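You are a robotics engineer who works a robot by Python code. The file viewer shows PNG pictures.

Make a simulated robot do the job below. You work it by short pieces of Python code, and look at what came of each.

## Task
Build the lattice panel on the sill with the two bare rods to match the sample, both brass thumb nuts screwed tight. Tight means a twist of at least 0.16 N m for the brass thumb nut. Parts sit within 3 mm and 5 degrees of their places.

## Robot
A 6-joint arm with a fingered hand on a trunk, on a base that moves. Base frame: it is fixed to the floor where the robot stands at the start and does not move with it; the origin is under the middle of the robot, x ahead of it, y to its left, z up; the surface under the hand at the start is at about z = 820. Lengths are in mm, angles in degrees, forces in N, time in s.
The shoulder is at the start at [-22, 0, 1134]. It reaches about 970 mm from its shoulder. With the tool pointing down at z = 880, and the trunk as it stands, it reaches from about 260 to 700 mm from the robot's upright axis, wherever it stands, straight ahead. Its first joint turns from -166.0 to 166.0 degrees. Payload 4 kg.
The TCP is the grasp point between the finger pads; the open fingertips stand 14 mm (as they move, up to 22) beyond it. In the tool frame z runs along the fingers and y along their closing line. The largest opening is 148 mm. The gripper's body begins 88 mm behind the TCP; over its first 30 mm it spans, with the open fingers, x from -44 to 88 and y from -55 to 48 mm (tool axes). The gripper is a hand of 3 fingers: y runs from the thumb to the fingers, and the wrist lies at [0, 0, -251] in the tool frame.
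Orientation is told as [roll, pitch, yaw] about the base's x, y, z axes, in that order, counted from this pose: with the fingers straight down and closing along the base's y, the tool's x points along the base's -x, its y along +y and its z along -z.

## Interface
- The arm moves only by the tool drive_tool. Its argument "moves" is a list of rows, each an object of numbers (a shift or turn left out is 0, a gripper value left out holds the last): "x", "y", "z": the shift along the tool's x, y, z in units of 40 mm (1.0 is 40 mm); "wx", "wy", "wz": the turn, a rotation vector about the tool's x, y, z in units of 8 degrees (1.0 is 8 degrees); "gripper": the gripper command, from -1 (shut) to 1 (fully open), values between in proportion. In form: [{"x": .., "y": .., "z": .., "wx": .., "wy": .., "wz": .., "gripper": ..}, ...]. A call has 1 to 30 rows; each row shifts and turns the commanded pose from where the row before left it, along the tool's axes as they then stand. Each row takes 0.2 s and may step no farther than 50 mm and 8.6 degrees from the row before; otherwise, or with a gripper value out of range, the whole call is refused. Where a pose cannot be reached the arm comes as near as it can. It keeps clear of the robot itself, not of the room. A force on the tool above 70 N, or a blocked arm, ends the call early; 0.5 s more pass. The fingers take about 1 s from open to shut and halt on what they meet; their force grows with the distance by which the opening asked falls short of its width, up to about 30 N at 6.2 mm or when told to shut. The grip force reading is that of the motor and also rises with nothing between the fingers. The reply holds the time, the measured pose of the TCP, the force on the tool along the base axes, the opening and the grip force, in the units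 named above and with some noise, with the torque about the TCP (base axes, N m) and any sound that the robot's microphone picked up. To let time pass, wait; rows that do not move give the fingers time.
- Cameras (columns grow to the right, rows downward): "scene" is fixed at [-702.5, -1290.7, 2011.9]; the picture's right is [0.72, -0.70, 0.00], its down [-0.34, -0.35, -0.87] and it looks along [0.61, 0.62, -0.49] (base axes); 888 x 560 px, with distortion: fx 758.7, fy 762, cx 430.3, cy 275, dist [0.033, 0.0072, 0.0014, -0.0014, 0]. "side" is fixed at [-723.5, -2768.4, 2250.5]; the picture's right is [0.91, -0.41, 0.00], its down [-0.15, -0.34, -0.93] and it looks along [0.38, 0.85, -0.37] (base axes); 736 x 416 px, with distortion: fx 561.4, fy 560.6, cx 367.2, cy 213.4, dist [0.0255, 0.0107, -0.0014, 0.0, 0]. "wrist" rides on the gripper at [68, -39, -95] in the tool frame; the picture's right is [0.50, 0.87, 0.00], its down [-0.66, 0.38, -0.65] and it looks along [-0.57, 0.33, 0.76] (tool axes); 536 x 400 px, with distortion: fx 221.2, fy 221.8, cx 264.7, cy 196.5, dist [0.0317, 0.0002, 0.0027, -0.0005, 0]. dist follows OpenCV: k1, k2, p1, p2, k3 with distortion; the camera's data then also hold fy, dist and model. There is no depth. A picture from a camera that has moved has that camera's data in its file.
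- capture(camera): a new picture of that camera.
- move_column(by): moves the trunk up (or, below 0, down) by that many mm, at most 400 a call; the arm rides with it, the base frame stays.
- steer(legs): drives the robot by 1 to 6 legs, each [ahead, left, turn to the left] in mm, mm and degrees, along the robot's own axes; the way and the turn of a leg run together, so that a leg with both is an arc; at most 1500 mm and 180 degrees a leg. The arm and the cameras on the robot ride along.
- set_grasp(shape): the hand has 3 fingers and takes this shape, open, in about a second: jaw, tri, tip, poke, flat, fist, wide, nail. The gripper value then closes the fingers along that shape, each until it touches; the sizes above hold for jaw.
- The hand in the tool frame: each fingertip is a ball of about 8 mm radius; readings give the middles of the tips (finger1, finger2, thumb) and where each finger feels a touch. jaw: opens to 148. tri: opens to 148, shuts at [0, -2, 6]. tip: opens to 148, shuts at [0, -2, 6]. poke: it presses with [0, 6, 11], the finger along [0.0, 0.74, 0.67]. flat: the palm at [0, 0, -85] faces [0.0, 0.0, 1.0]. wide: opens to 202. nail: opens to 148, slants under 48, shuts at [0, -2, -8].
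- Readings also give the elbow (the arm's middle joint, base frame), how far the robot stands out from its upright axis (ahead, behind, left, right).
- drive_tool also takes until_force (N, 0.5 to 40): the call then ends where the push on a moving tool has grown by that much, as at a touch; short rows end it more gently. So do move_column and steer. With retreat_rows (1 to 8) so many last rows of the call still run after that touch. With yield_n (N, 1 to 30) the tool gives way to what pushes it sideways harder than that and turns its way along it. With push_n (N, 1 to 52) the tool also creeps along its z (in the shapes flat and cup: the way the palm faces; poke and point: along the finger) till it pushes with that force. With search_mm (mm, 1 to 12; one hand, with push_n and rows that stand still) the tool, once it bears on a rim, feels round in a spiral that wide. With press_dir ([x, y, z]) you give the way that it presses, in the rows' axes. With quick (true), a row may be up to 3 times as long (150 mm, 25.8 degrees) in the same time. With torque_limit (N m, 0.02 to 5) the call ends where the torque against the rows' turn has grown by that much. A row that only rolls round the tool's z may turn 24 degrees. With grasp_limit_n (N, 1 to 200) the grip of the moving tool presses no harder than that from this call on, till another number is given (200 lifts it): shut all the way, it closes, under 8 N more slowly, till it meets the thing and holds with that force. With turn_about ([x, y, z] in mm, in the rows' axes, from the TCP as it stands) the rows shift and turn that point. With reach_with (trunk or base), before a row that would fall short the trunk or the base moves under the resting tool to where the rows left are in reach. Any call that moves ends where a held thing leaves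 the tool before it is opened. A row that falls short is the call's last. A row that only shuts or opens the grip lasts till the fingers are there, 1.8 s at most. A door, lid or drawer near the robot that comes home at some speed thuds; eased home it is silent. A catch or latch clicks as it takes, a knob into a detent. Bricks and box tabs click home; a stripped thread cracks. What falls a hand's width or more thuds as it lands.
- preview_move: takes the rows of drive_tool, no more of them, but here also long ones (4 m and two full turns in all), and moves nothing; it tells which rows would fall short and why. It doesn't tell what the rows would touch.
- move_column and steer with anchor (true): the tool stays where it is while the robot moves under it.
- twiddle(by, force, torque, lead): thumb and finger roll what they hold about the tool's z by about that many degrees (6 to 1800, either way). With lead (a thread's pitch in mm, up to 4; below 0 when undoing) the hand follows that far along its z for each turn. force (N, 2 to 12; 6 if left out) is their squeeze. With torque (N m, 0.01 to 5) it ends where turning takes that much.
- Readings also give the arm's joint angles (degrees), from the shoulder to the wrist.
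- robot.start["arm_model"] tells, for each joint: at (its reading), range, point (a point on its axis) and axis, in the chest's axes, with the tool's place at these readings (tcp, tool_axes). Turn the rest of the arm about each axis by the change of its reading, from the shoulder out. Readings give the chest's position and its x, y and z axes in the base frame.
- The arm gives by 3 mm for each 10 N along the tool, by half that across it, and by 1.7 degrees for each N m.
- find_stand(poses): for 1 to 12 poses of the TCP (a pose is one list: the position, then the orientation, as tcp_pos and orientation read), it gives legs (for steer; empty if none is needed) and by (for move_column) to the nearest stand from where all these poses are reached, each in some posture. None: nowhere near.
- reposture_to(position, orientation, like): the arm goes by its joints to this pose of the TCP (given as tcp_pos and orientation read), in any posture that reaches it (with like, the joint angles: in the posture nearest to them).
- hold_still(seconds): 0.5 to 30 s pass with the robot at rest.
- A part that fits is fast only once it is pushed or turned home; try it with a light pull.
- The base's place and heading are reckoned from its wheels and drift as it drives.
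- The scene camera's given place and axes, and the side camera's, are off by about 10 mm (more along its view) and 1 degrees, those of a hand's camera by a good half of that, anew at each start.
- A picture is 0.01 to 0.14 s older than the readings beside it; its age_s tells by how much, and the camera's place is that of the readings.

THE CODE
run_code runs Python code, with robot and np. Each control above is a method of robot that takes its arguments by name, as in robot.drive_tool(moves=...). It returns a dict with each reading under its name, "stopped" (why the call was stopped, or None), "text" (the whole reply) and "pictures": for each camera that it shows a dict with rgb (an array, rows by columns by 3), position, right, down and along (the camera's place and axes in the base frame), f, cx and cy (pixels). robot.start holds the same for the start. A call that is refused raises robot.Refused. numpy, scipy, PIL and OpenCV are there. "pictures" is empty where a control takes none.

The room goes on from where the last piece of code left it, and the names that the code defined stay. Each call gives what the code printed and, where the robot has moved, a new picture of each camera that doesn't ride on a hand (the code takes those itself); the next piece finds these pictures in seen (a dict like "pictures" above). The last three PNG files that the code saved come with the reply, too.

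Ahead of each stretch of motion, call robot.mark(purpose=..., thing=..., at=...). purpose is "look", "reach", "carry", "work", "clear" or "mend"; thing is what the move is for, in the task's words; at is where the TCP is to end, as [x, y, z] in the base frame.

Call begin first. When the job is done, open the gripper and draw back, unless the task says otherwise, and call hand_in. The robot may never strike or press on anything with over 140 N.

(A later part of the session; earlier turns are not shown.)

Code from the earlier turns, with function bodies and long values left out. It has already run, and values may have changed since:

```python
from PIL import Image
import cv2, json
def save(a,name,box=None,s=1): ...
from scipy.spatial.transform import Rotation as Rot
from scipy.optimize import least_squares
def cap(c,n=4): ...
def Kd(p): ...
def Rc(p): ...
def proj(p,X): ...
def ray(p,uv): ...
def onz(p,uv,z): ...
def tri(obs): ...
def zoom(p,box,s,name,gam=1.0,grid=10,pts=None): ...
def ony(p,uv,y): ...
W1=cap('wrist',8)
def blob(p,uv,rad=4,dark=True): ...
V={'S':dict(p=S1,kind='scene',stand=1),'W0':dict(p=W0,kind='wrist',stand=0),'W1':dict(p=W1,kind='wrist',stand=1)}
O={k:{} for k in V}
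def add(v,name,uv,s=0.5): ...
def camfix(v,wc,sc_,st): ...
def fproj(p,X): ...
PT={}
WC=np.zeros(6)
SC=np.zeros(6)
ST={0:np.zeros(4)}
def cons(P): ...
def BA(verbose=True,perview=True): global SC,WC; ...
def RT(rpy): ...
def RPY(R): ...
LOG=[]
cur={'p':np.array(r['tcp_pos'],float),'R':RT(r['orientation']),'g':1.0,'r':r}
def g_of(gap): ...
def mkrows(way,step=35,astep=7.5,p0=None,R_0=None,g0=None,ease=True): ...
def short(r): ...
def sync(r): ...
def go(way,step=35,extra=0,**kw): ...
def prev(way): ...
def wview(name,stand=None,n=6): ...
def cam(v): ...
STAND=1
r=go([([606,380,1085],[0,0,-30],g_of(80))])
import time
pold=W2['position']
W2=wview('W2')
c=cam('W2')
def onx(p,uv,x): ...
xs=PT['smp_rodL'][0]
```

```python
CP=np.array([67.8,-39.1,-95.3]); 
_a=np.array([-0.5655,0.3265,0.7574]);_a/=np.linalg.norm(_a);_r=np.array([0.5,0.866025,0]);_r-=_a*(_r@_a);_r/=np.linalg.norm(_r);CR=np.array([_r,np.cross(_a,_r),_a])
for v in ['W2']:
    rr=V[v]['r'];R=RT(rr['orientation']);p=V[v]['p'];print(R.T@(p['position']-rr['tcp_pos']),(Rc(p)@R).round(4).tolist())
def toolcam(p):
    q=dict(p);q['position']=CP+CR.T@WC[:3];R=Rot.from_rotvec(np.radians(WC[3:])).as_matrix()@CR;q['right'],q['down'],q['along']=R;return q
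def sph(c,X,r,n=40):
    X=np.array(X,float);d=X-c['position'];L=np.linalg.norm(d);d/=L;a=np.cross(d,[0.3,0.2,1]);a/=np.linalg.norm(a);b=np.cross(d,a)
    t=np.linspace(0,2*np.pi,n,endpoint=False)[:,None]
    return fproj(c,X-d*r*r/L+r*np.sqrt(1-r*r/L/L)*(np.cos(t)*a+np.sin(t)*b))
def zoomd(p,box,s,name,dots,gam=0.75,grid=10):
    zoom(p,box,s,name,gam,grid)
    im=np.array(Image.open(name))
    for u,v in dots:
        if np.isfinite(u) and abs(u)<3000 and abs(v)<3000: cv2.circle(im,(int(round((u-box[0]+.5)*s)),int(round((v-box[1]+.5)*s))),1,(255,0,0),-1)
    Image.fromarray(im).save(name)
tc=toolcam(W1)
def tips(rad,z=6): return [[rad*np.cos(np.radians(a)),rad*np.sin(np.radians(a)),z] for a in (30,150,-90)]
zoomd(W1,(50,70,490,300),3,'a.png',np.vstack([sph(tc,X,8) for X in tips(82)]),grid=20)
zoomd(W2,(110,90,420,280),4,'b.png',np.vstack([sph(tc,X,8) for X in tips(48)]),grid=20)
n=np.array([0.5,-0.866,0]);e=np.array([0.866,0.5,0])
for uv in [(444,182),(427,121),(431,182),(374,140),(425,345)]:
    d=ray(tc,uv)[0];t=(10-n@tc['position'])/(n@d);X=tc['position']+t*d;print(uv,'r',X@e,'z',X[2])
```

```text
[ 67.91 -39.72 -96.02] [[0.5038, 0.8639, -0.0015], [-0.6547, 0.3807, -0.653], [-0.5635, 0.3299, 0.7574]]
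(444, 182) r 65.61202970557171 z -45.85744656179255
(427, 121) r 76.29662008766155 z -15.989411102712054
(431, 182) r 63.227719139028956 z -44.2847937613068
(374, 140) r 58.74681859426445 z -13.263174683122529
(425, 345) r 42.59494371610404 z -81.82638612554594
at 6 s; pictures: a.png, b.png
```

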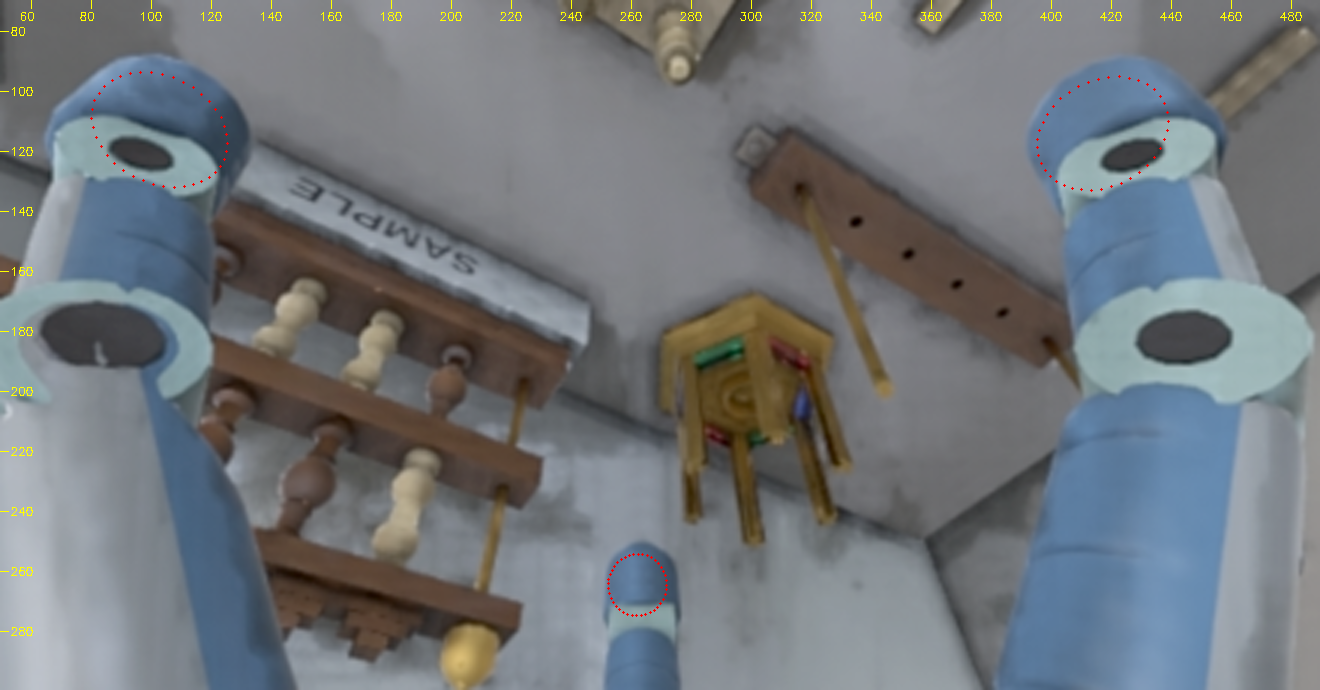

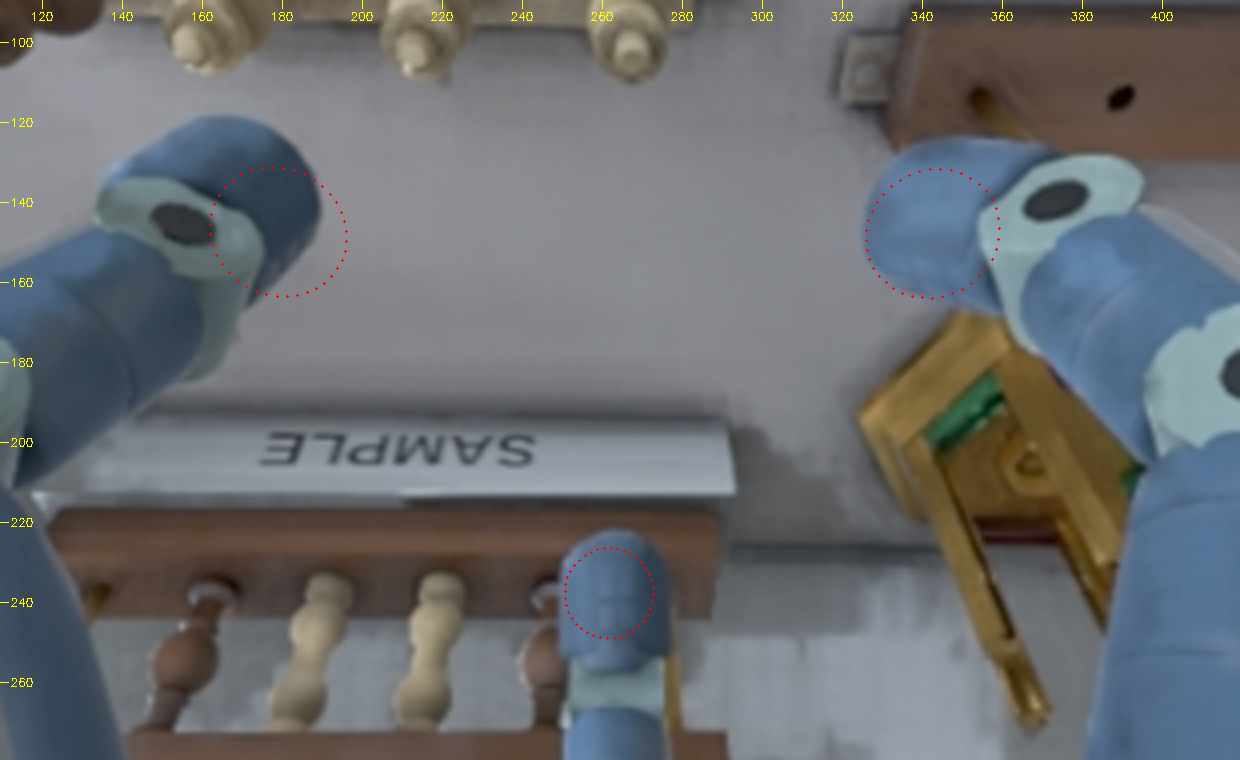

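```python
robot.mark(purpose='reach',thing='light spindle',at=[609,388,965])
r=go([([609.2,387.8,965],[0,0,-30],g_of(42))],extra=2)
print(r['fingertips'])
time.sleep(0.3)
W3=wview('W3')
zoom(W3,(0,0,536,400),2.5,'a.png',0.8,grid=50,pts=fproj(cam('W3'),np.array(list(PT.values()))))
zoom(W3,(200,80,330,230),7,'b.png',0.8)
```

```text
t 7.8 tcp [610.6, 389.2, 965.4] [0.1, -0.3, -30.0] F [0.2, 0.5, 0.1] T [-0.01, 0.02, -0.01] gap 41.3 0.2 stop: None
    ['mean force: [0.06, -0.03, -0.63]', "joints allow a turn about the tool's z of: [240.0, -100.0]"]
[[19.2, 11.4, 3.6], [-18.3, 11.3, 2.5], [-0.9, -25.1, 2.8]]
at 8 s; pictures: scene, side, a.png, b.png
```

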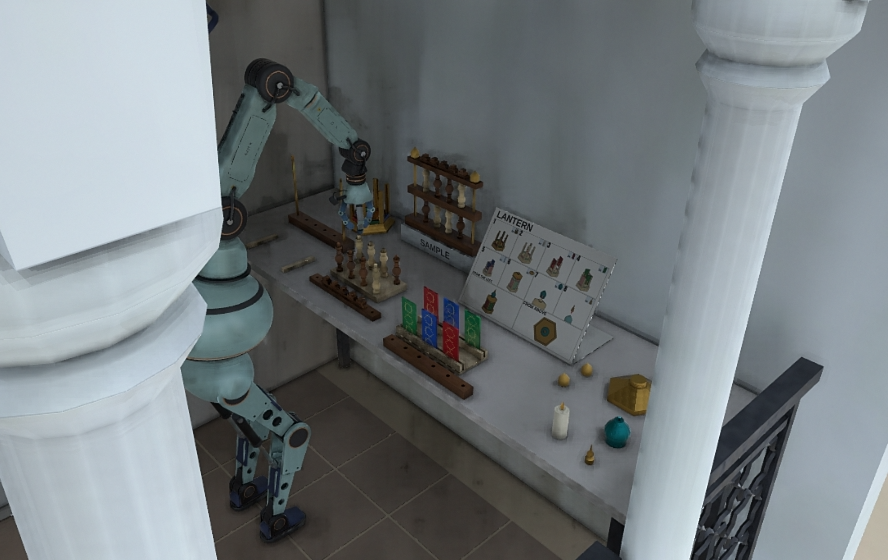

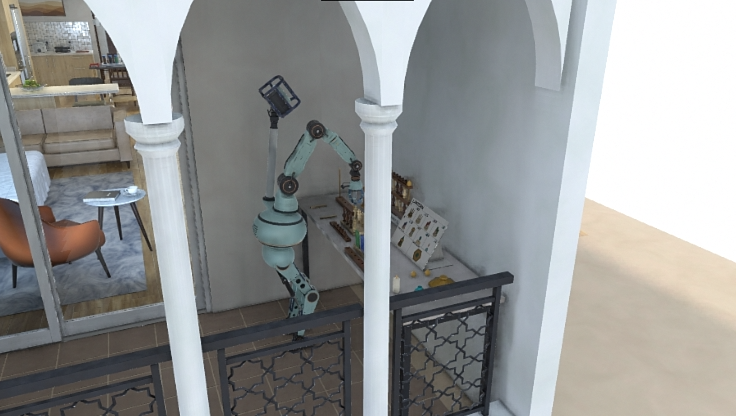

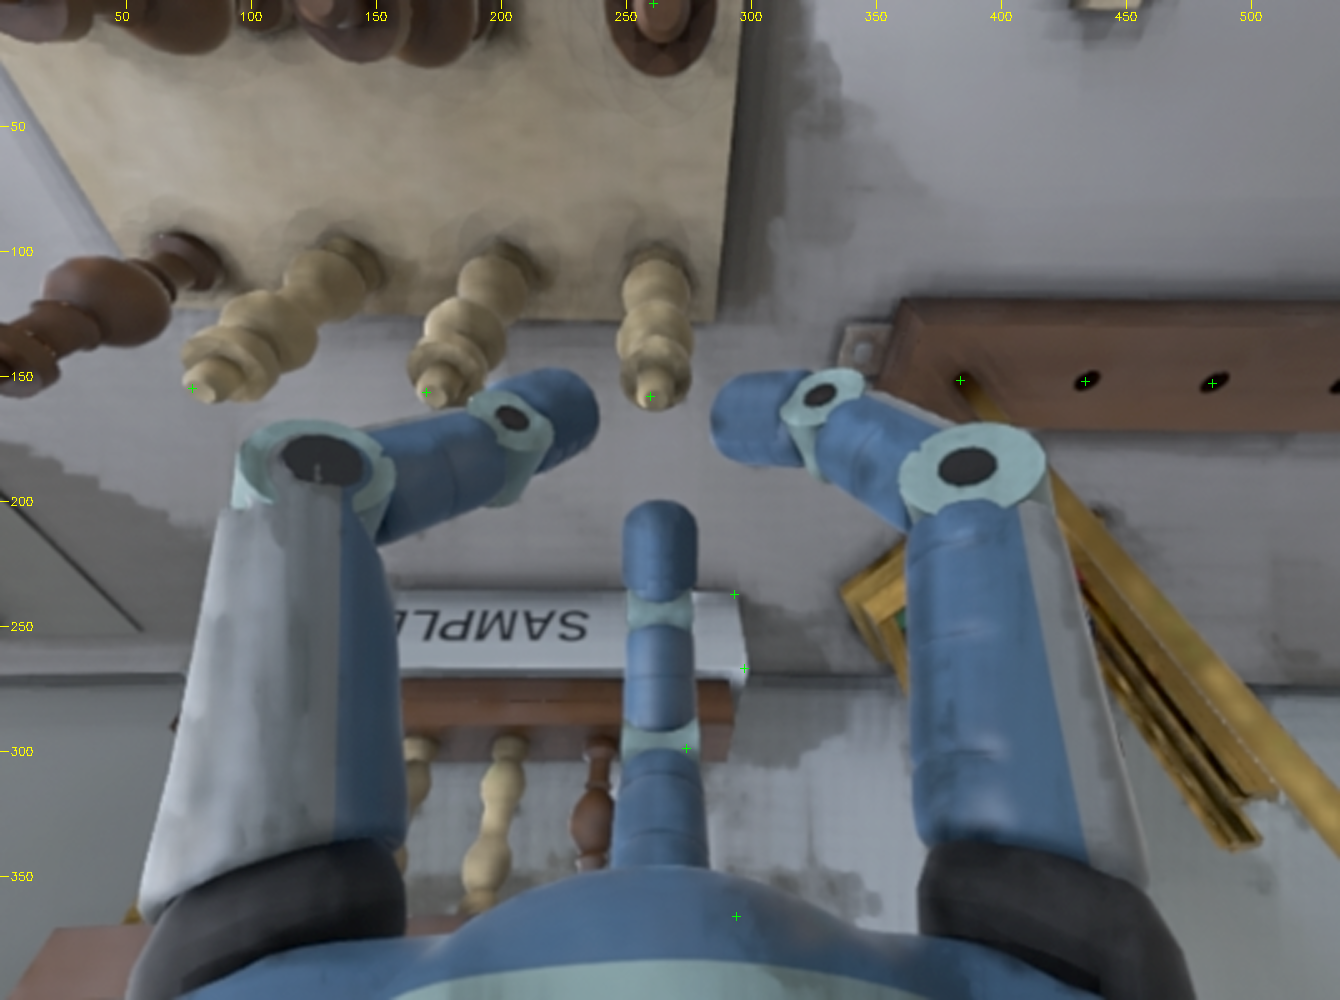

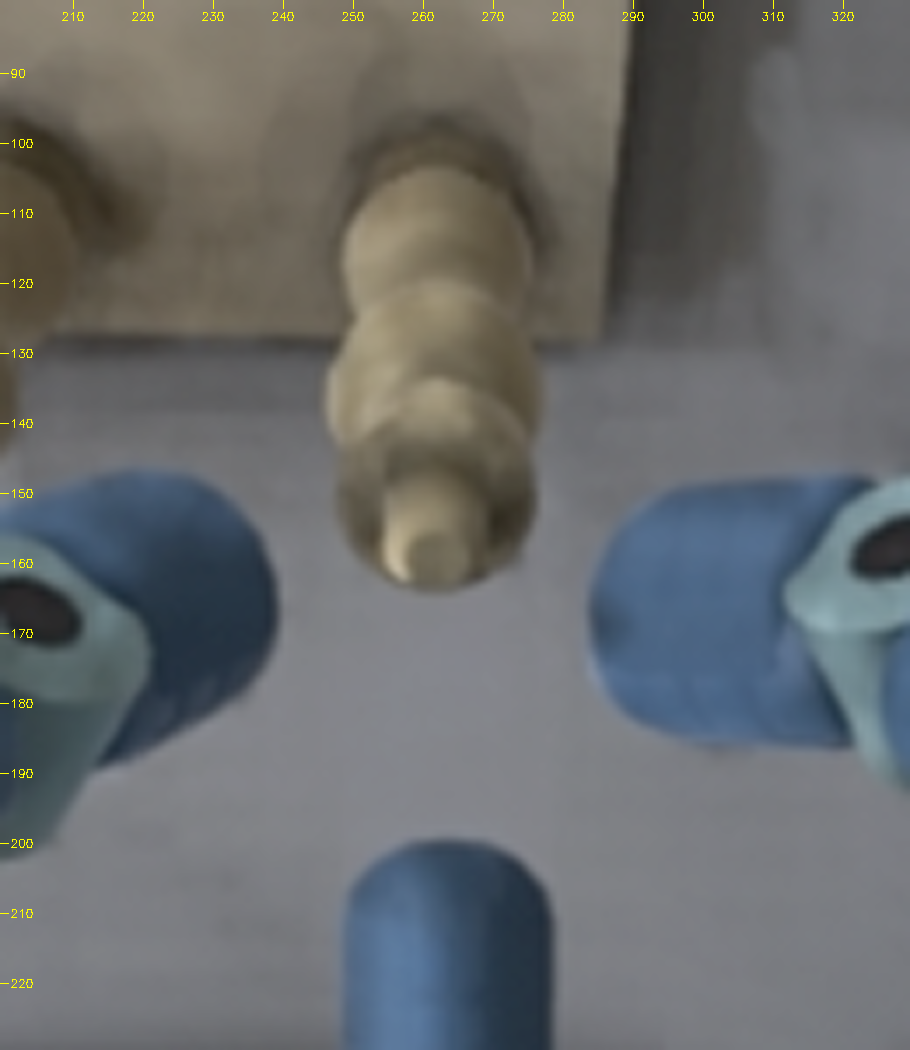

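```python
pold=W3['position'];W3=wview('W3');print(pold,W3['position'])
zoom(W3,(0,85,225,170),6,'a.png',0.8)
zoom(W3,(325,110,536,180),6,'b.png',0.7)
zoom(W3,(150,225,310,375),6,'c.png',0.7)
```

```text
[ 531.4  389.3 1061.7] [ 531.4  389.3 1061.7]
at 8 s; pictures: a.png, b.png, c.png
```

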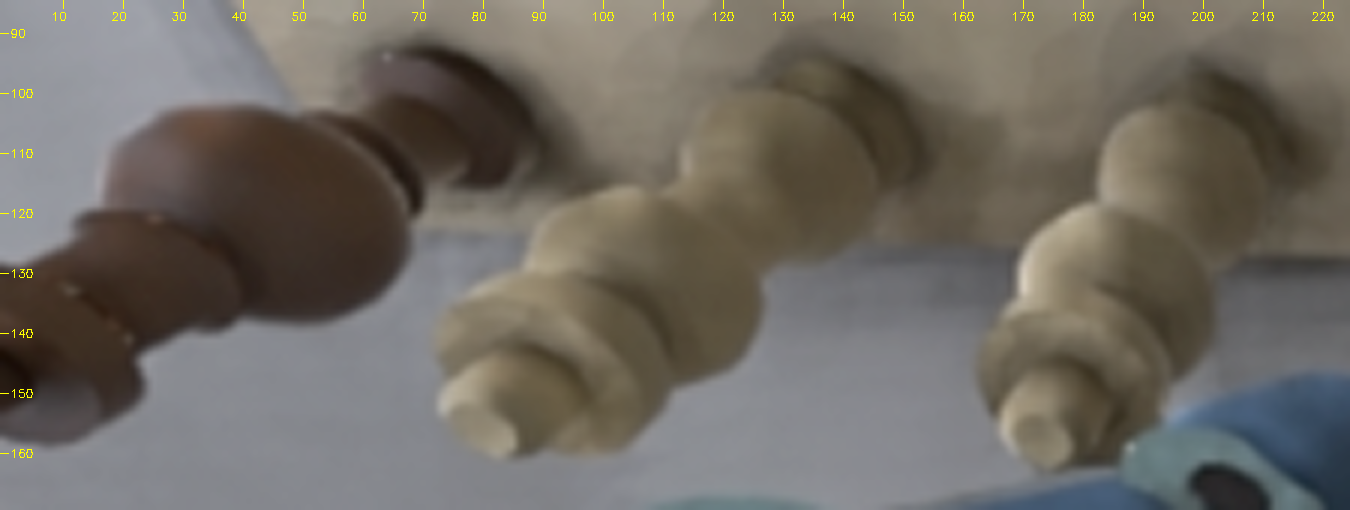

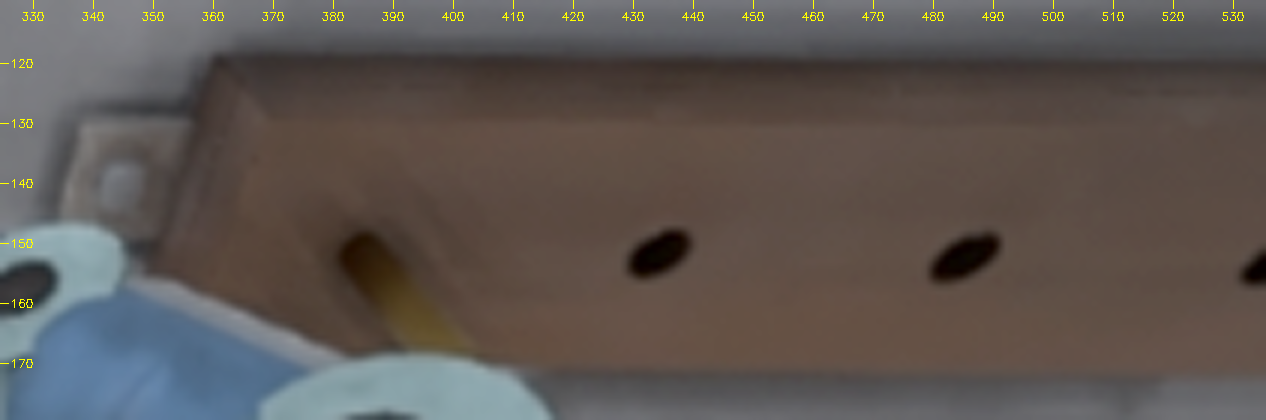

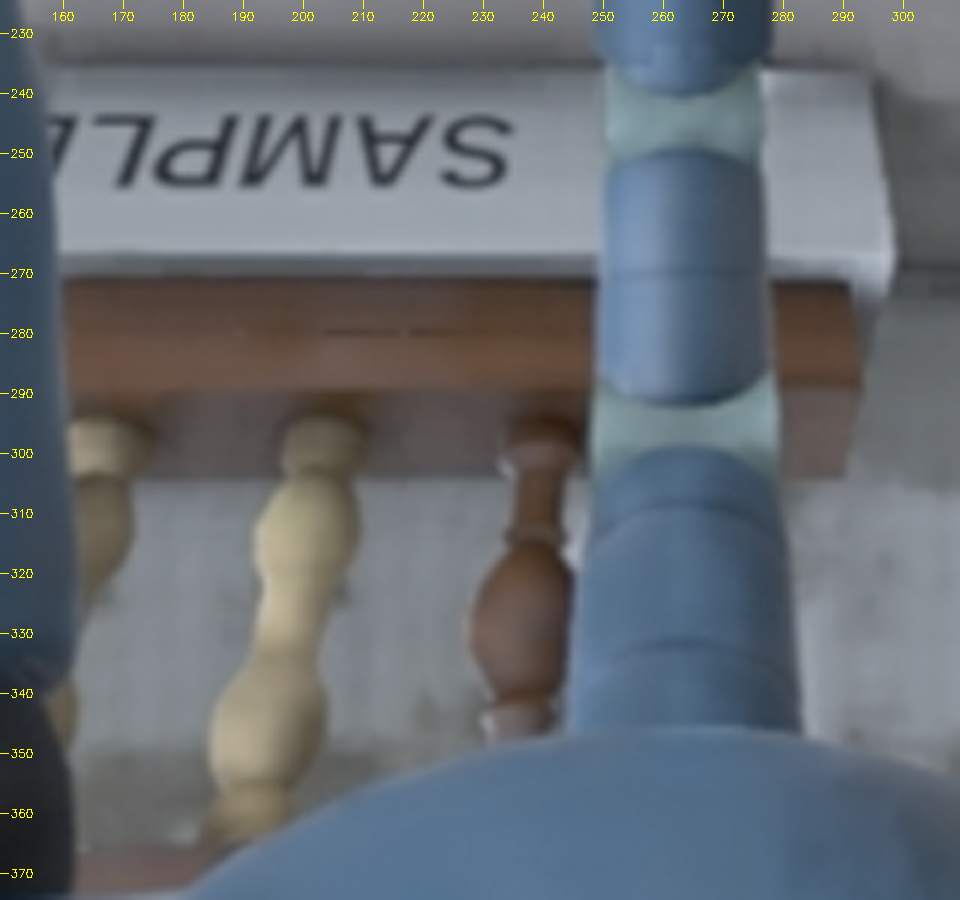

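```python
for n,uv in zip(['h4','h3'],[(434.3,151.6),(485.3,152.4)]): add('W3',n,blob(W3,uv,7.5),0.2)
add('W3','rodR_base',(385,151.7),0.6)
for n,uv in {'sp_back3':(80,155.8),'sp_back2':(173.2,157.8),'sp_back1':(262.2,159.3)}.items(): add('W3',n,uv,0.35)
add('W3','smp_c1',(298.5,267),0.6);add('W3','smp_c2',(294.5,236.3),0.7)
BA()
def ring(c,X,r,ax=(0,0,1),n=36):
    ax=np.array(ax,float);a=np.cross(ax,[1,0,0.01]);a/=np.linalg.norm(a);b=np.cross(ax,a)
    t=np.linspace(0,2*np.pi,n,endpoint=False)[:,None]
    return fproj(c,np.array(X)+r*(np.cos(t)*a+np.sin(t)*b))
c=cam('W3');dots=[]
for n in ['sp_back1','sp_back2','sp_back3']:
    T=PT[n]
    for dz,rr in [(0,2.8),(10,4.5),(10,10.2),(94,10.2)]: dots+=list(ring(c,T-[0,0,dz],rr))
    for dz in (32,72): dots+=list(sph(c,T-[0,0,dz],11.5))
zoomd(W3,(60,85,290,175),6,'a.png',dots)
zoomd(W3,(370,130,510,175),9,'b.png',np.vstack([ring(c,PT[n],4.8) for n in ['h3','h4']]+[ring(c,PT['rodR_base'],4)]))
print(onz(c,[(420,130),(420,171.3),(368,129.7)],PT['h1'][2]))
```

```text
S rms 0.21 {}
W0 rms 0.49 {'rodR_base': [-0.8, -1.4], 'sp_f1': [1.5, 1.4]}
W1 rms 0.28 {}
W2 rms 0.37 {}
W3 rms 0.18 {}
WC [ 0.02 -0.4  -1.52  0.12 -0.46 -0.12] [1.41 2.74 3.23 0.13 0.19 0.22]
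SC [-2.72  7.91  3.72  0.22 -0.03  0.41]
ST {0: array([ 0.42, -0.46,  0.1 , -0.95])}
corner [933.4 941.7 824.2] [14.5 20.3 13.8]
h1 [656.3 737.1 847.4] [2.2 2.  4.2]
h2 [655.3 683.3 847.4] [2.  1.8 4.2]
h3 [654.2 629.5 847.4] [1.9 1.7 4.2]
h4 [653.2 575.6 847.4] [1.7 1.6 4.2]
mid1 [399.4  -6.1 837.4] [2.8 2.5 4.6]
mid2 [397.5 -60.  837.2] [2.8 2.3 4.5]
mid3 [ 396.9 -113.8  837.1] [2.9 2.3 4.5]
mid4 [ 396.2 -167.7  837.1] [3.1 2.4 4.5]
mid5 [ 395.6 -221.5  837.1] [3.3 2.4 4.5]
nut1 [ 606.4 -424.5  824. ] [4.7 3.  5.3]
nut2 [ 683.1 -439.4  823.8] [5.  3.1 5.4]
rackFL [511.6 415.9 831.1] [1.7 2.  5.2]
rodL_base [657.4 790.6 847.5] [2.4 2.2 4.2]
rodL_top [ 657.4  790.6 1066.8] [2.4 2.2 4.1]
rodR_base [652.2 522.2 847.5] [1.6 1.5 4.2]
rodR_top [ 652.2  522.1 1066.8] [1.6 1.5 4.1]
smp_c1 [836.  443.5 875.6] [2.4 1.8 4.4]
smp_c2 [836.6 443.9 817.3] [2.6 1.9 4.7]
smp_midL [854.4 427.  992.5] [2.7 1.9 4.4]
smp_nutL [ 870.7  408.8 1148.8] [4.5 2.4 4.6]
smp_rodL [866.9 407.4 909.8] [3.1 2.4 4.8]
smp_topL [ 853.4  427.5 1102.1] [3.3 2.4 4.4]
sp_back1 [610.5 388.5 931.2] [1.4 1.3 4. ]
sp_back2 [609.4 328.2 931.2] [1.4 1.3 4. ]
sp_back3 [608.2 268.2 931.3] [1.4 1.3 4. ]
sp_backR_top [607.3 208.4 931.1] [1.5 1.3 4. ]
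sp_f1 [530.9 389.4 931.1] [1.4 1.4 4. ]
sp_f2 [530.  328.8 931.3] [1.4 1.4 4. ]
sp_f3 [529.4 268.3 931.2] [2.1 2.2 4. ]
sp_frontR_top [529.1 212.  931.2] [2.1 2.1 4. ]
toprail_holeR [455.6 145.2 828.6] [2.8 3.1 4.8]
[[628.05 548.57 847.44]
 [678.51 572.07 847.44]
 [627.38 496.23 847.44]]
at 8 s; pictures: a.png, b.png
```

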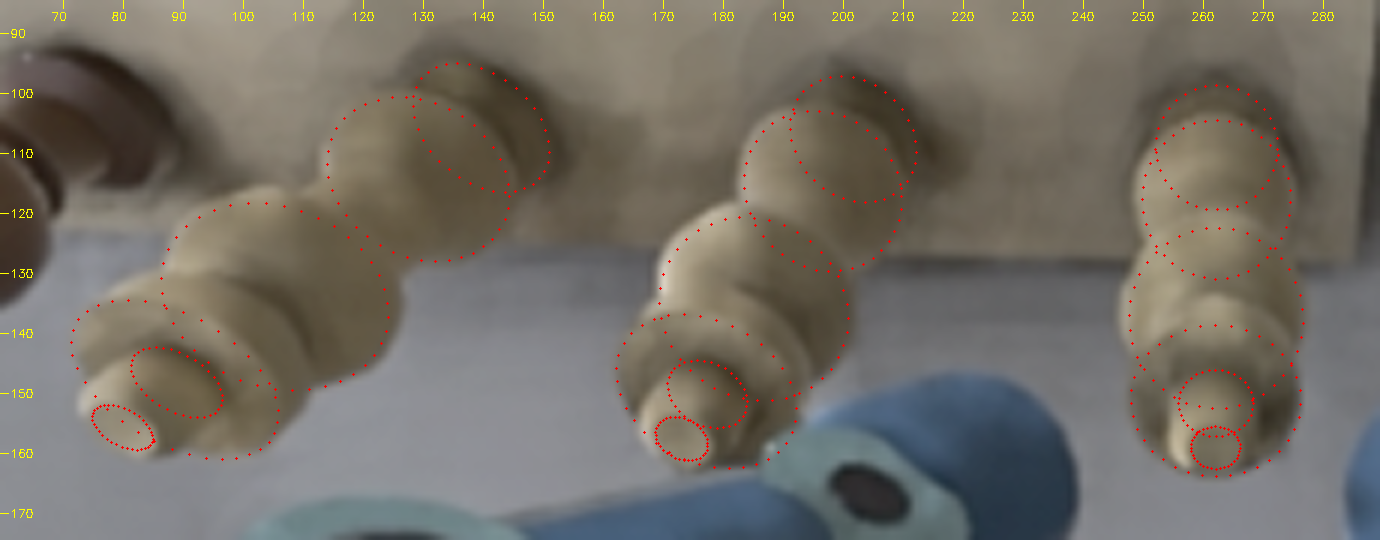

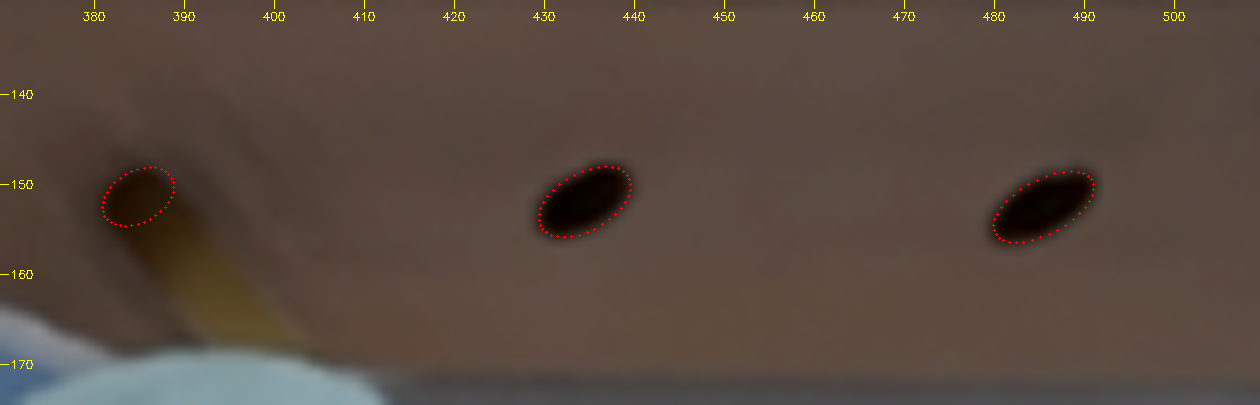

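```python
tc=toolcam(W3)
zoomd(W3,(190,130,340,240),7,'a.png',np.vstack([sph(tc,X,9.5) for X in cur['r']['fingertips']]))
def campose(p):
    Rt=Rc(p).T@CR; return p['position']-Rt@CP, Rt
print(campose(W3)[0],RPY(campose(W3)[1]),cur['p'])
# the commanded pose stands a little off my first (noisy) reading: take the mean offset
cur['p']=cur['p']+np.array([0.9,1.4,0.5])
robot.mark(purpose='reach',thing='light spindle',at=[611.3,390,914])
r=go([([611.3,390,914],[0,0,-30],None,20)])
r=go([(cur['p'],None,-1)],grasp_limit_n=12)
print(r['text'])
time.sleep(0.2)
G1=cap('wrist')
zoom(G1,(190,100,340,240),7,'b.png',0.8)
```

```text
[609.96 389.36 966.64] [  0.07  -0.16 -29.91] [609.2 387.8 965. ]
t 8.8 tcp [610.6, 389.4, 914.4] [0.1, -0.2, -30.0] F [0.1, 0.1, -0.1] T [-0.02, 0.0, -0.04] gap 42.6 0.1 stop: None
    ["joints allow a turn about the tool's z of: [240.0, -100.0]"]
t 10.3 tcp [611.1, 390.1, 914.7] [0.1, -0.3, -30.0] F [1.2, -0.5, 0.7] T [-0.01, -0.02, 0.01] gap 18.7 11.8 stop: None
    ['mean force: [-0.28, 0.17, 0.07]', 'touch: [[9.1, 3.7, 7.7], [-7.4, 3.7, 7.2], [0.7, -13.4, 7.9]]', "joints allow a turn about the tool's z of: [240.0, -100.0]"]
t: 10.3
tcp_pos: [611.1, 390.1, 914.7]
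orientation: [0.1, -0.3, -30.0]
wrist_force: [1.2, -0.5, 0.7]
mean force: [-0.28, 0.17, 0.07]
torque: [-0.01, -0.02, 0.01]
finger_gap: 18.7
finger_force: 11.8
shape: jaw
fingertips: [[12.9, 7.6, 5.2], [-13.7, 7.2, 6.1], [0.6, -20.1, 6.9]]
touch: [[9.1, 3.7, 7.7], [-7.4, 3.7, 7.2], [0.7, -13.4, 7.9]]
joint angles: [5.9, 23.2, 0.0, 117.5, 1.3, 32.1, -67.3]
elbow: [397.9, 416.5, 1438.9]
joints allow a turn about the tool's z of: [240.0, -100.0]
trunk travel left (down, up): [-282.0, 34.0]
robot x, y, heading: [196.7, 435.9, -0.3]
stands out: [472.0, 272.0, 340.0, 260.0]
chest position: [145.9, 436.1, 1137.3]
chest axes: [[0.9923, -0.0052, -0.1236], [0.0052, 1.0, 0.0], [0.1236, -0.0006, 0.9923]]
at 10 s; pictures: scene, side, a.png, b.png
```

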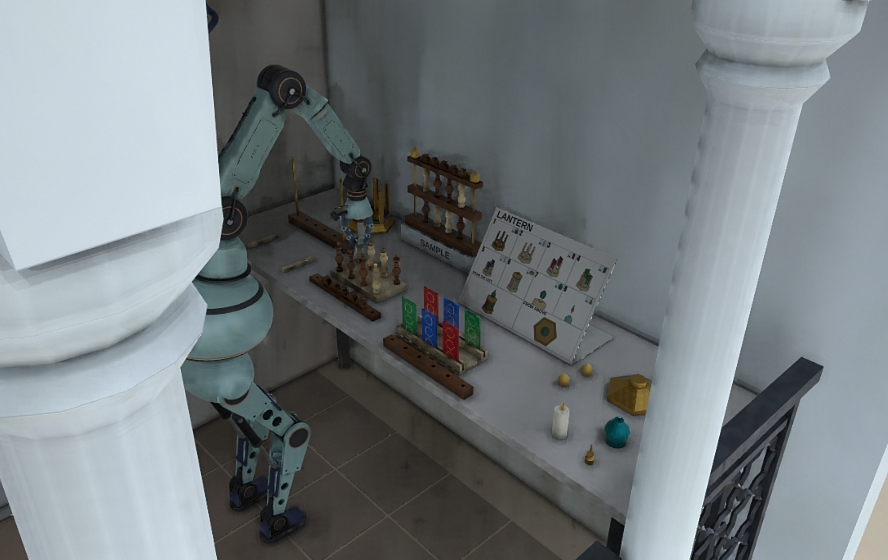

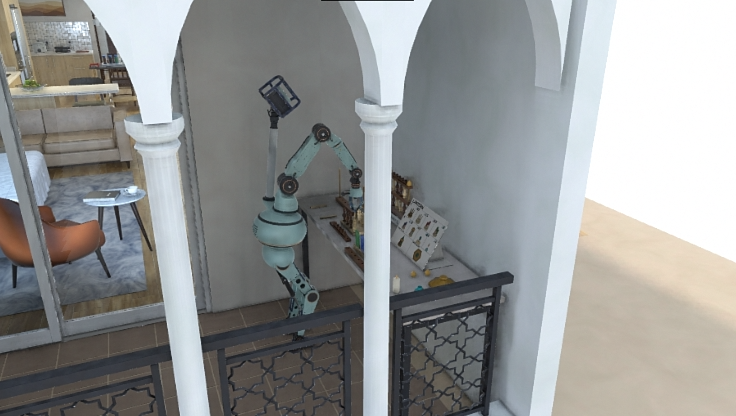

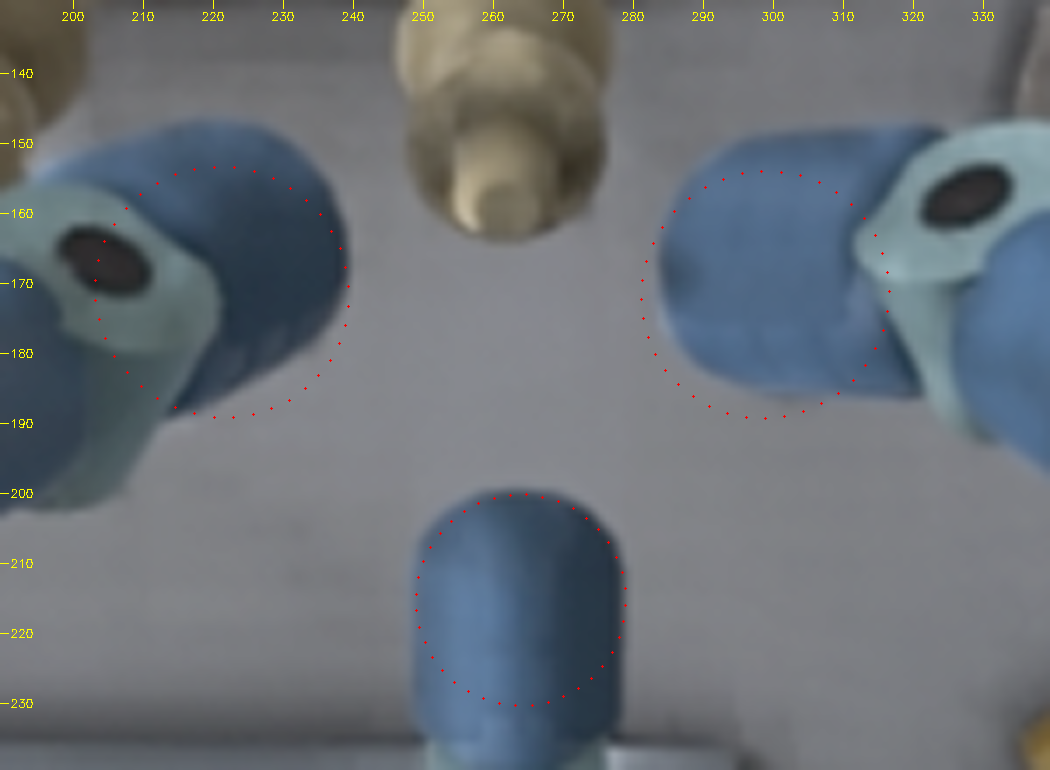

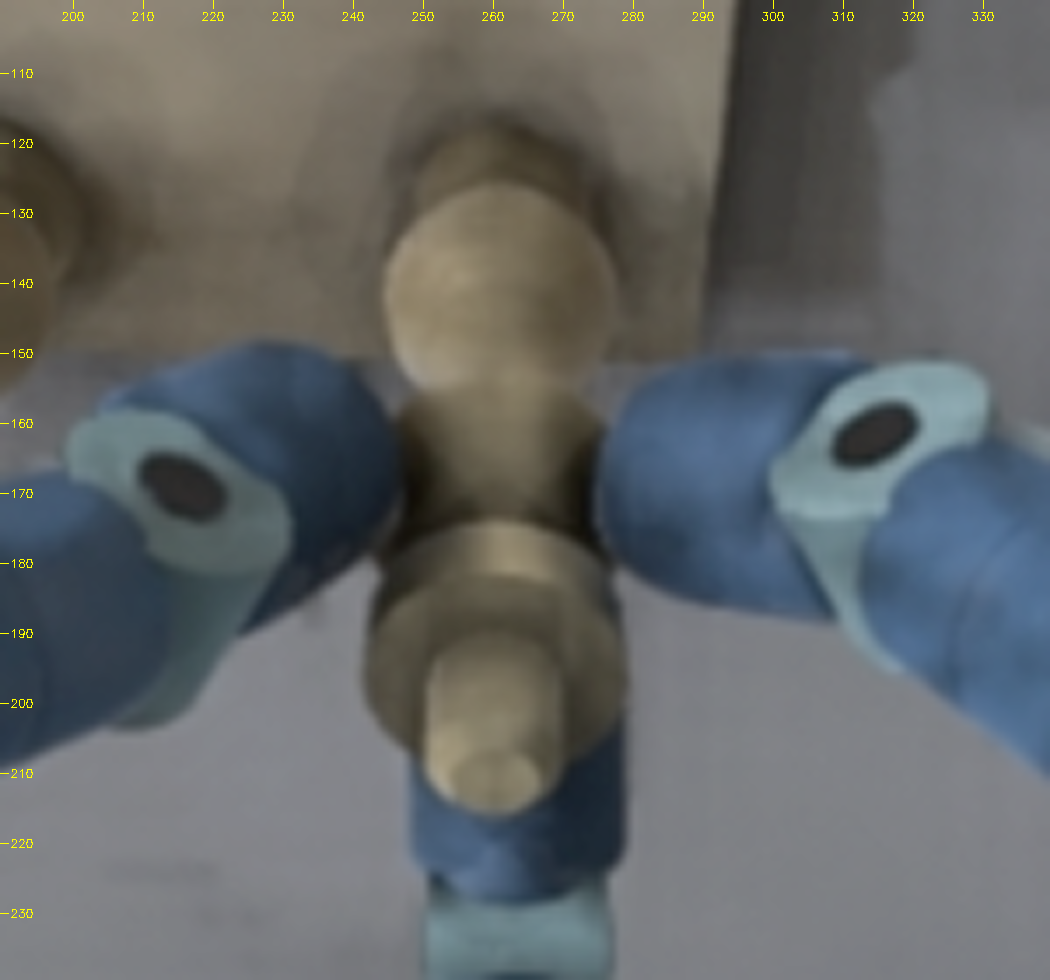

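```python
V['G1']=dict(p=G1,kind='wrist',stand=1,r=cur['r']);O['G1']={}
add('G1','sp_back1',(260.4,211),1.5)
off=np.array([611.3,390,0])-np.r_[PT['sp_back1'][:2],0];print(off)
H=PT['h2']+off
robot.mark(purpose='carry',thing='light spindle',at=[H[0],H[1],926])
r=go([([611.3,390,934],None,None,10),([606,396,1010],None,None,38),([575,440,1030],None,None),([548,520,1030],None,None),([565,610,1015],None,None),([625,670,985],None,None),([H[0],H[1],962],None,None,20)],step=42,extra=1)
print(r['fingertips'])
time.sleep(0.3)
W4=wview('W4')
zoom(W4,(0,0,536,400),2.5,'a.png',0.8,grid=50,pts=fproj(cam('W4'),np.array(list(PT.values()))))
zoom(W4,(190,90,340,240),7,'b.png',0.8,pts=fproj(cam('W4'),np.array(list(PT.values()))))
```

```text
[0.84 1.52 0.  ]
t 14.7 tcp [656.0, 682.7, 963.3] [0.1, -0.2, -30.0] F [0.9, 0.4, -0.4] T [-0.04, -0.03, 0.01] gap 18.1 8.7 stop: None
    ['touch: [[8.2, 2.8, 4.9], [-6.1, 2.1, 4.7], [1.0, -12.3, 2.6]]', "joints allow a turn about the tool's z of: [200.0, -140.0]"]
[[10.9, 5.7, 5.5], [-9.4, 5.8, 4.4], [-0.1, -16.5, 4.8]]
at 15 s; pictures: scene, side, a.png, b.png
```

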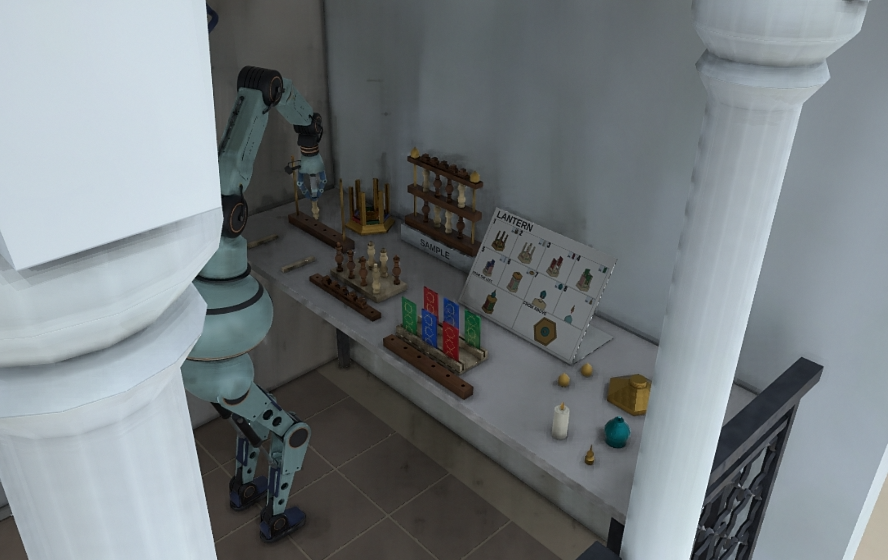

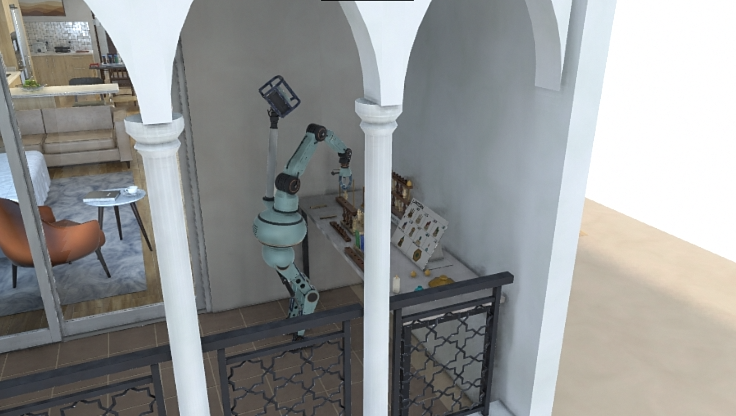

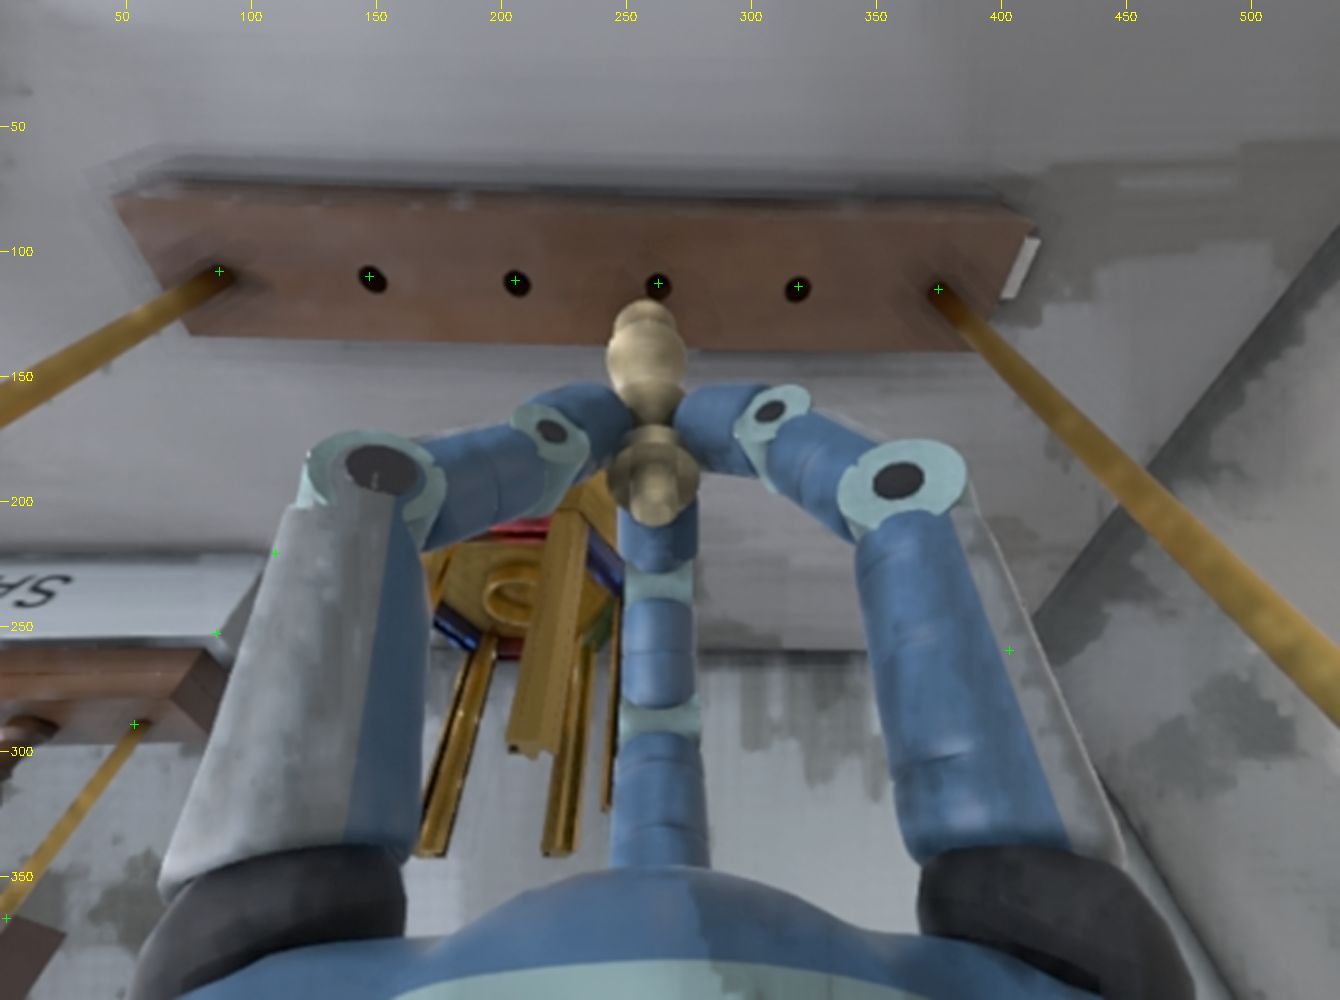

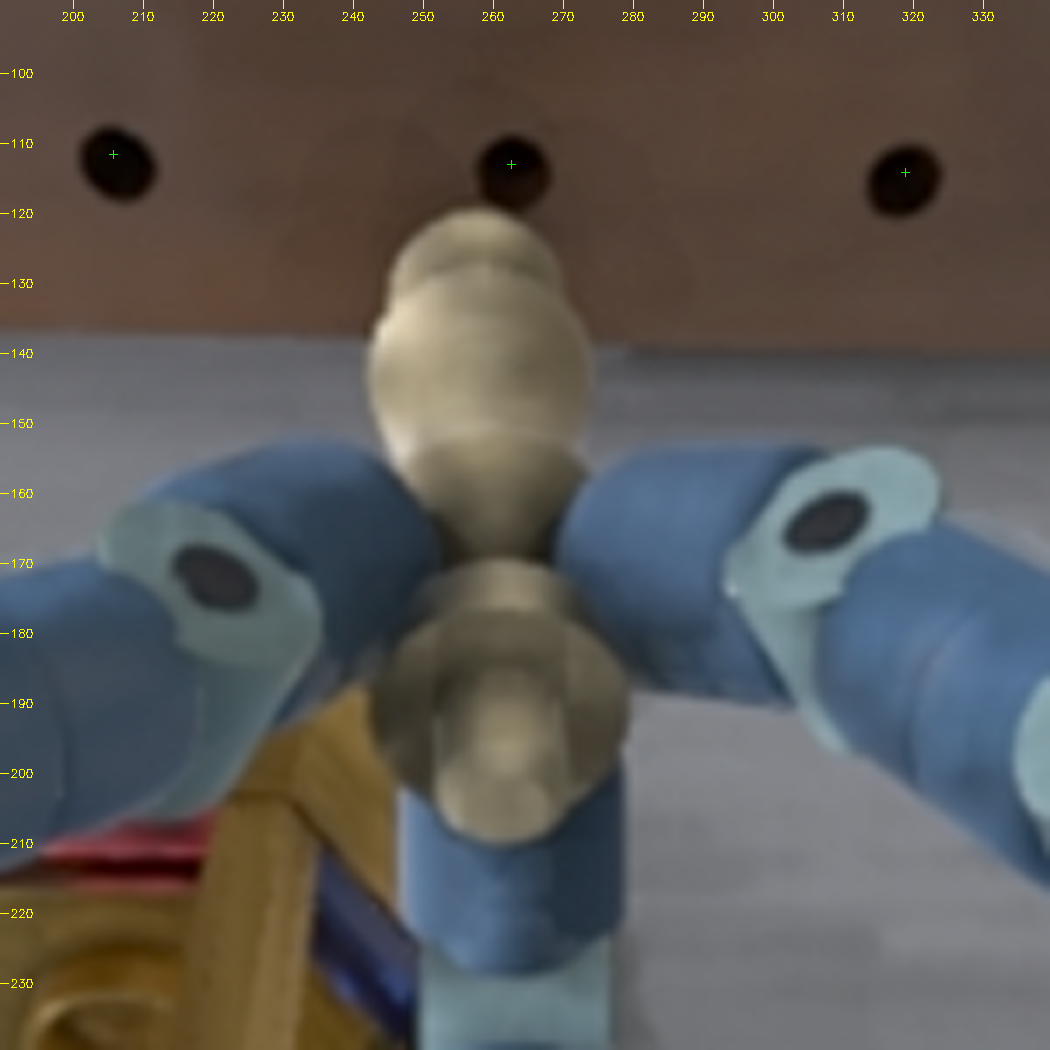

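```python
from scipy.ndimage import map_coordinates, gaussian_filter
W4=wview('W4')
for n,uv in zip(['h4','h3','h2','h1'],[(148.5,111),(206.3,113),(263,114.3),(318.7,115.4)]): add('W4',n,blob(W4,uv,7),0.2 if n!='h2' else 0.4)
add('W4','rodR_base',(88.3,110),0.7);add('W4','rodL_base',(375.5,116.3),0.7)
BA(False);print(WC,[PT[n] for n in ['rodL_base','h1','h2','h3','h4','rodR_base','sp_back1']])
def outline(c,T,ax,prim):
    kind,s,rr,rngs=prim; ax=np.array(ax,float)
    X=np.array(T)+ax*s
    d=X-c['position'];L=np.linalg.norm(d);d=d/L
    a=np.array(c['right'])
    ang=np.radians(np.concatenate([np.arange(a0,a1+.1,8) for a0,a1 in rngs]))[:,None]
    if kind=='c':
        a=a-ax*(a@ax);a/=np.linalg.norm(a);b=np.cross(ax,a)
        if b@c['down']<0:b=-b
        f=lambda k: fproj(c,X+k*rr*(np.cos(ang)*a+np.sin(ang)*b))
        g=fproj(c,X+rr*(np.cos(ang+.01)*a+np.sin(ang+.01)*b))
    else:
        a=a-d*(a@d);a/=np.linalg.norm(a);b=np.cross(d,a)
        k0=np.sqrt(1-rr*rr/L/L);X=X-d*rr*rr/L
        f=lambda k: fproj(c,X+k*k0*rr*(np.cos(ang)*a+np.sin(ang)*b))
        g=fproj(c,X+k0*rr*(np.cos(ang+.01)*a+np.sin(ang+.01)*b))
    P=f(1);t=g-P;t/=np.linalg.norm(t,axis=1)[:,None]
    return P,np.c_[t[:,1],-t[:,0]]
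def snap(img,P,N,w=3):
    ts=np.arange(-w,w+.01,0.2);Q=P[:,None]+N[:,None]*ts[None,:,None]
    v=np.stack([map_coordinates(img[...,k],[Q[...,1],Q[...,0]],order=3,mode='nearest',prefilter=False) for k in range(3)],-1)
    g=np.linalg.norm(np.gradient(v,axis=1),axis=2)/0.2
    gw=g*np.exp(-0.5*(ts/w/1.2)**2)
    i=gw.argmax(1);ok=(i>0)&(i<len(ts)-1)&(g[np.arange(len(P)),i]>4)
    return P+N*ts[i][:,None],ok
def axof(a,b): v=np.array([a,b,1.]);return v/np.linalg.norm(v)
# tool frame: T is the top tip, ax points down the spindle. angle 0 = picture right, 90 = picture down
LIGHT=[('c',2,4.5,[(-20,200)]),('c',11,10,[(-150,40),(140,210)]),('s',72,11.8,[(-45,25),(155,225)]),('c',95,10,[(-170,-10)])]
def fitsp(p,prims,x0,grip=None,gs=0.5,name='a.png',box=(220,100,310,230),ws=(4,3,2,1.5),free=False):
    c=toolcam(p);img=p['rgb'].astype(float);x=np.array(x0,float)
    for w in ws:
        E=[]
        for pr in prims:
            P,N=outline(c,x[:3],axof(*x[3:5]),pr);Q,ok=snap(img,P,N,w);E.append((Q,N,ok))
        def res(x):
            r=[]
            for pr,(Q,N,ok) in zip(prims,E):
                P,_=outline(c,x[:3],axof(*x[3:5]),pr);r.append((((P-Q)*N).sum(1)*ok)/0.8)
            if grip is not None:
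                ax=axof(*x[3:5]);G=x[:3]+ax*(grip[2]-x[2])/ax[2];r.append((G[:2]-grip[:2])/gs)
            return np.concatenate(r)
        s=least_squares(res,x,loss='soft_l1');x=s.x
    errs=[round(float((((Q-outline(c,x[:3],axof(*x[3:5]),pr)[0])*N).sum(1)[ok]).mean()),2) for pr,(Q,N,ok) in zip(prims,E)]
    if name:
        zoomd(p,box,8,name,np.vstack([outline(c,x[:3],axof(*x[3:5]),pr)[0] for pr in prims]))
    return x,errs
def totool(p,X):
    t,R=campose(p);return R.T@(np.array(X)-t)
T0=totool(G1,PT['sp_back1']);print('expected',T0,campose(G1)[1].T@[0,0,-1])
x,e=fitsp(G1,LIGHT,np.r_[T0,0,0],None,name='a.png');print('G1 free',x,e)
x,e=fitsp(G1,LIGHT,np.r_[T0,0,0],np.r_[T0[:2],5],name='a.png');print('G1',x,e)
x,e=fitsp(W4,LIGHT,np.r_[T0+[0,0,4],-0.02,-0.04],None,name='b.png');print('W4 free',x,e)
x,e=fitsp(W4,LIGHT,np.r_[T0+[0,0,4],-0.02,-0.04],np.r_[0.5,-2,5],name='b.png');print('W4',x,e,x[:3]+106*axof(*x[3:5]))
```

```text
[ 0.48 -0.47 -1.48  0.14 -0.28 -0.28] [array([659.3 , 791.3 , 846.72]), array([658.09, 737.29, 846.7 ]), array([656.87, 683.48, 846.69]), array([655.66, 629.67, 846.69]), array([654.46, 575.86, 846.69]), array([653.27, 521.92, 846.74]), array([610.62, 388.33, 931.2 ])]
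expected [  1.41  -1.02 -16.13] [ 0. -0.  1.]
G1 free [  4.01  -3.68 -21.48  -0.01   0.01] [0.14, -0.03, 0.11, 0.08]
G1 [  3.24  -3.26 -20.62  -0.01   0.01] [0.22, 0.12, 0.15, 0.07]
W4 free [  4.6   -3.15 -17.5   -0.07  -0.  ] [0.25, -0.14, 0.18, -0.01]
W4 [  4.    -2.8  -16.73  -0.07  -0.01] [0.29, 0.01, 0.25, 0.01] [-3.04 -3.59 89.03]
at 15 s; pictures: a.png, b.png
```

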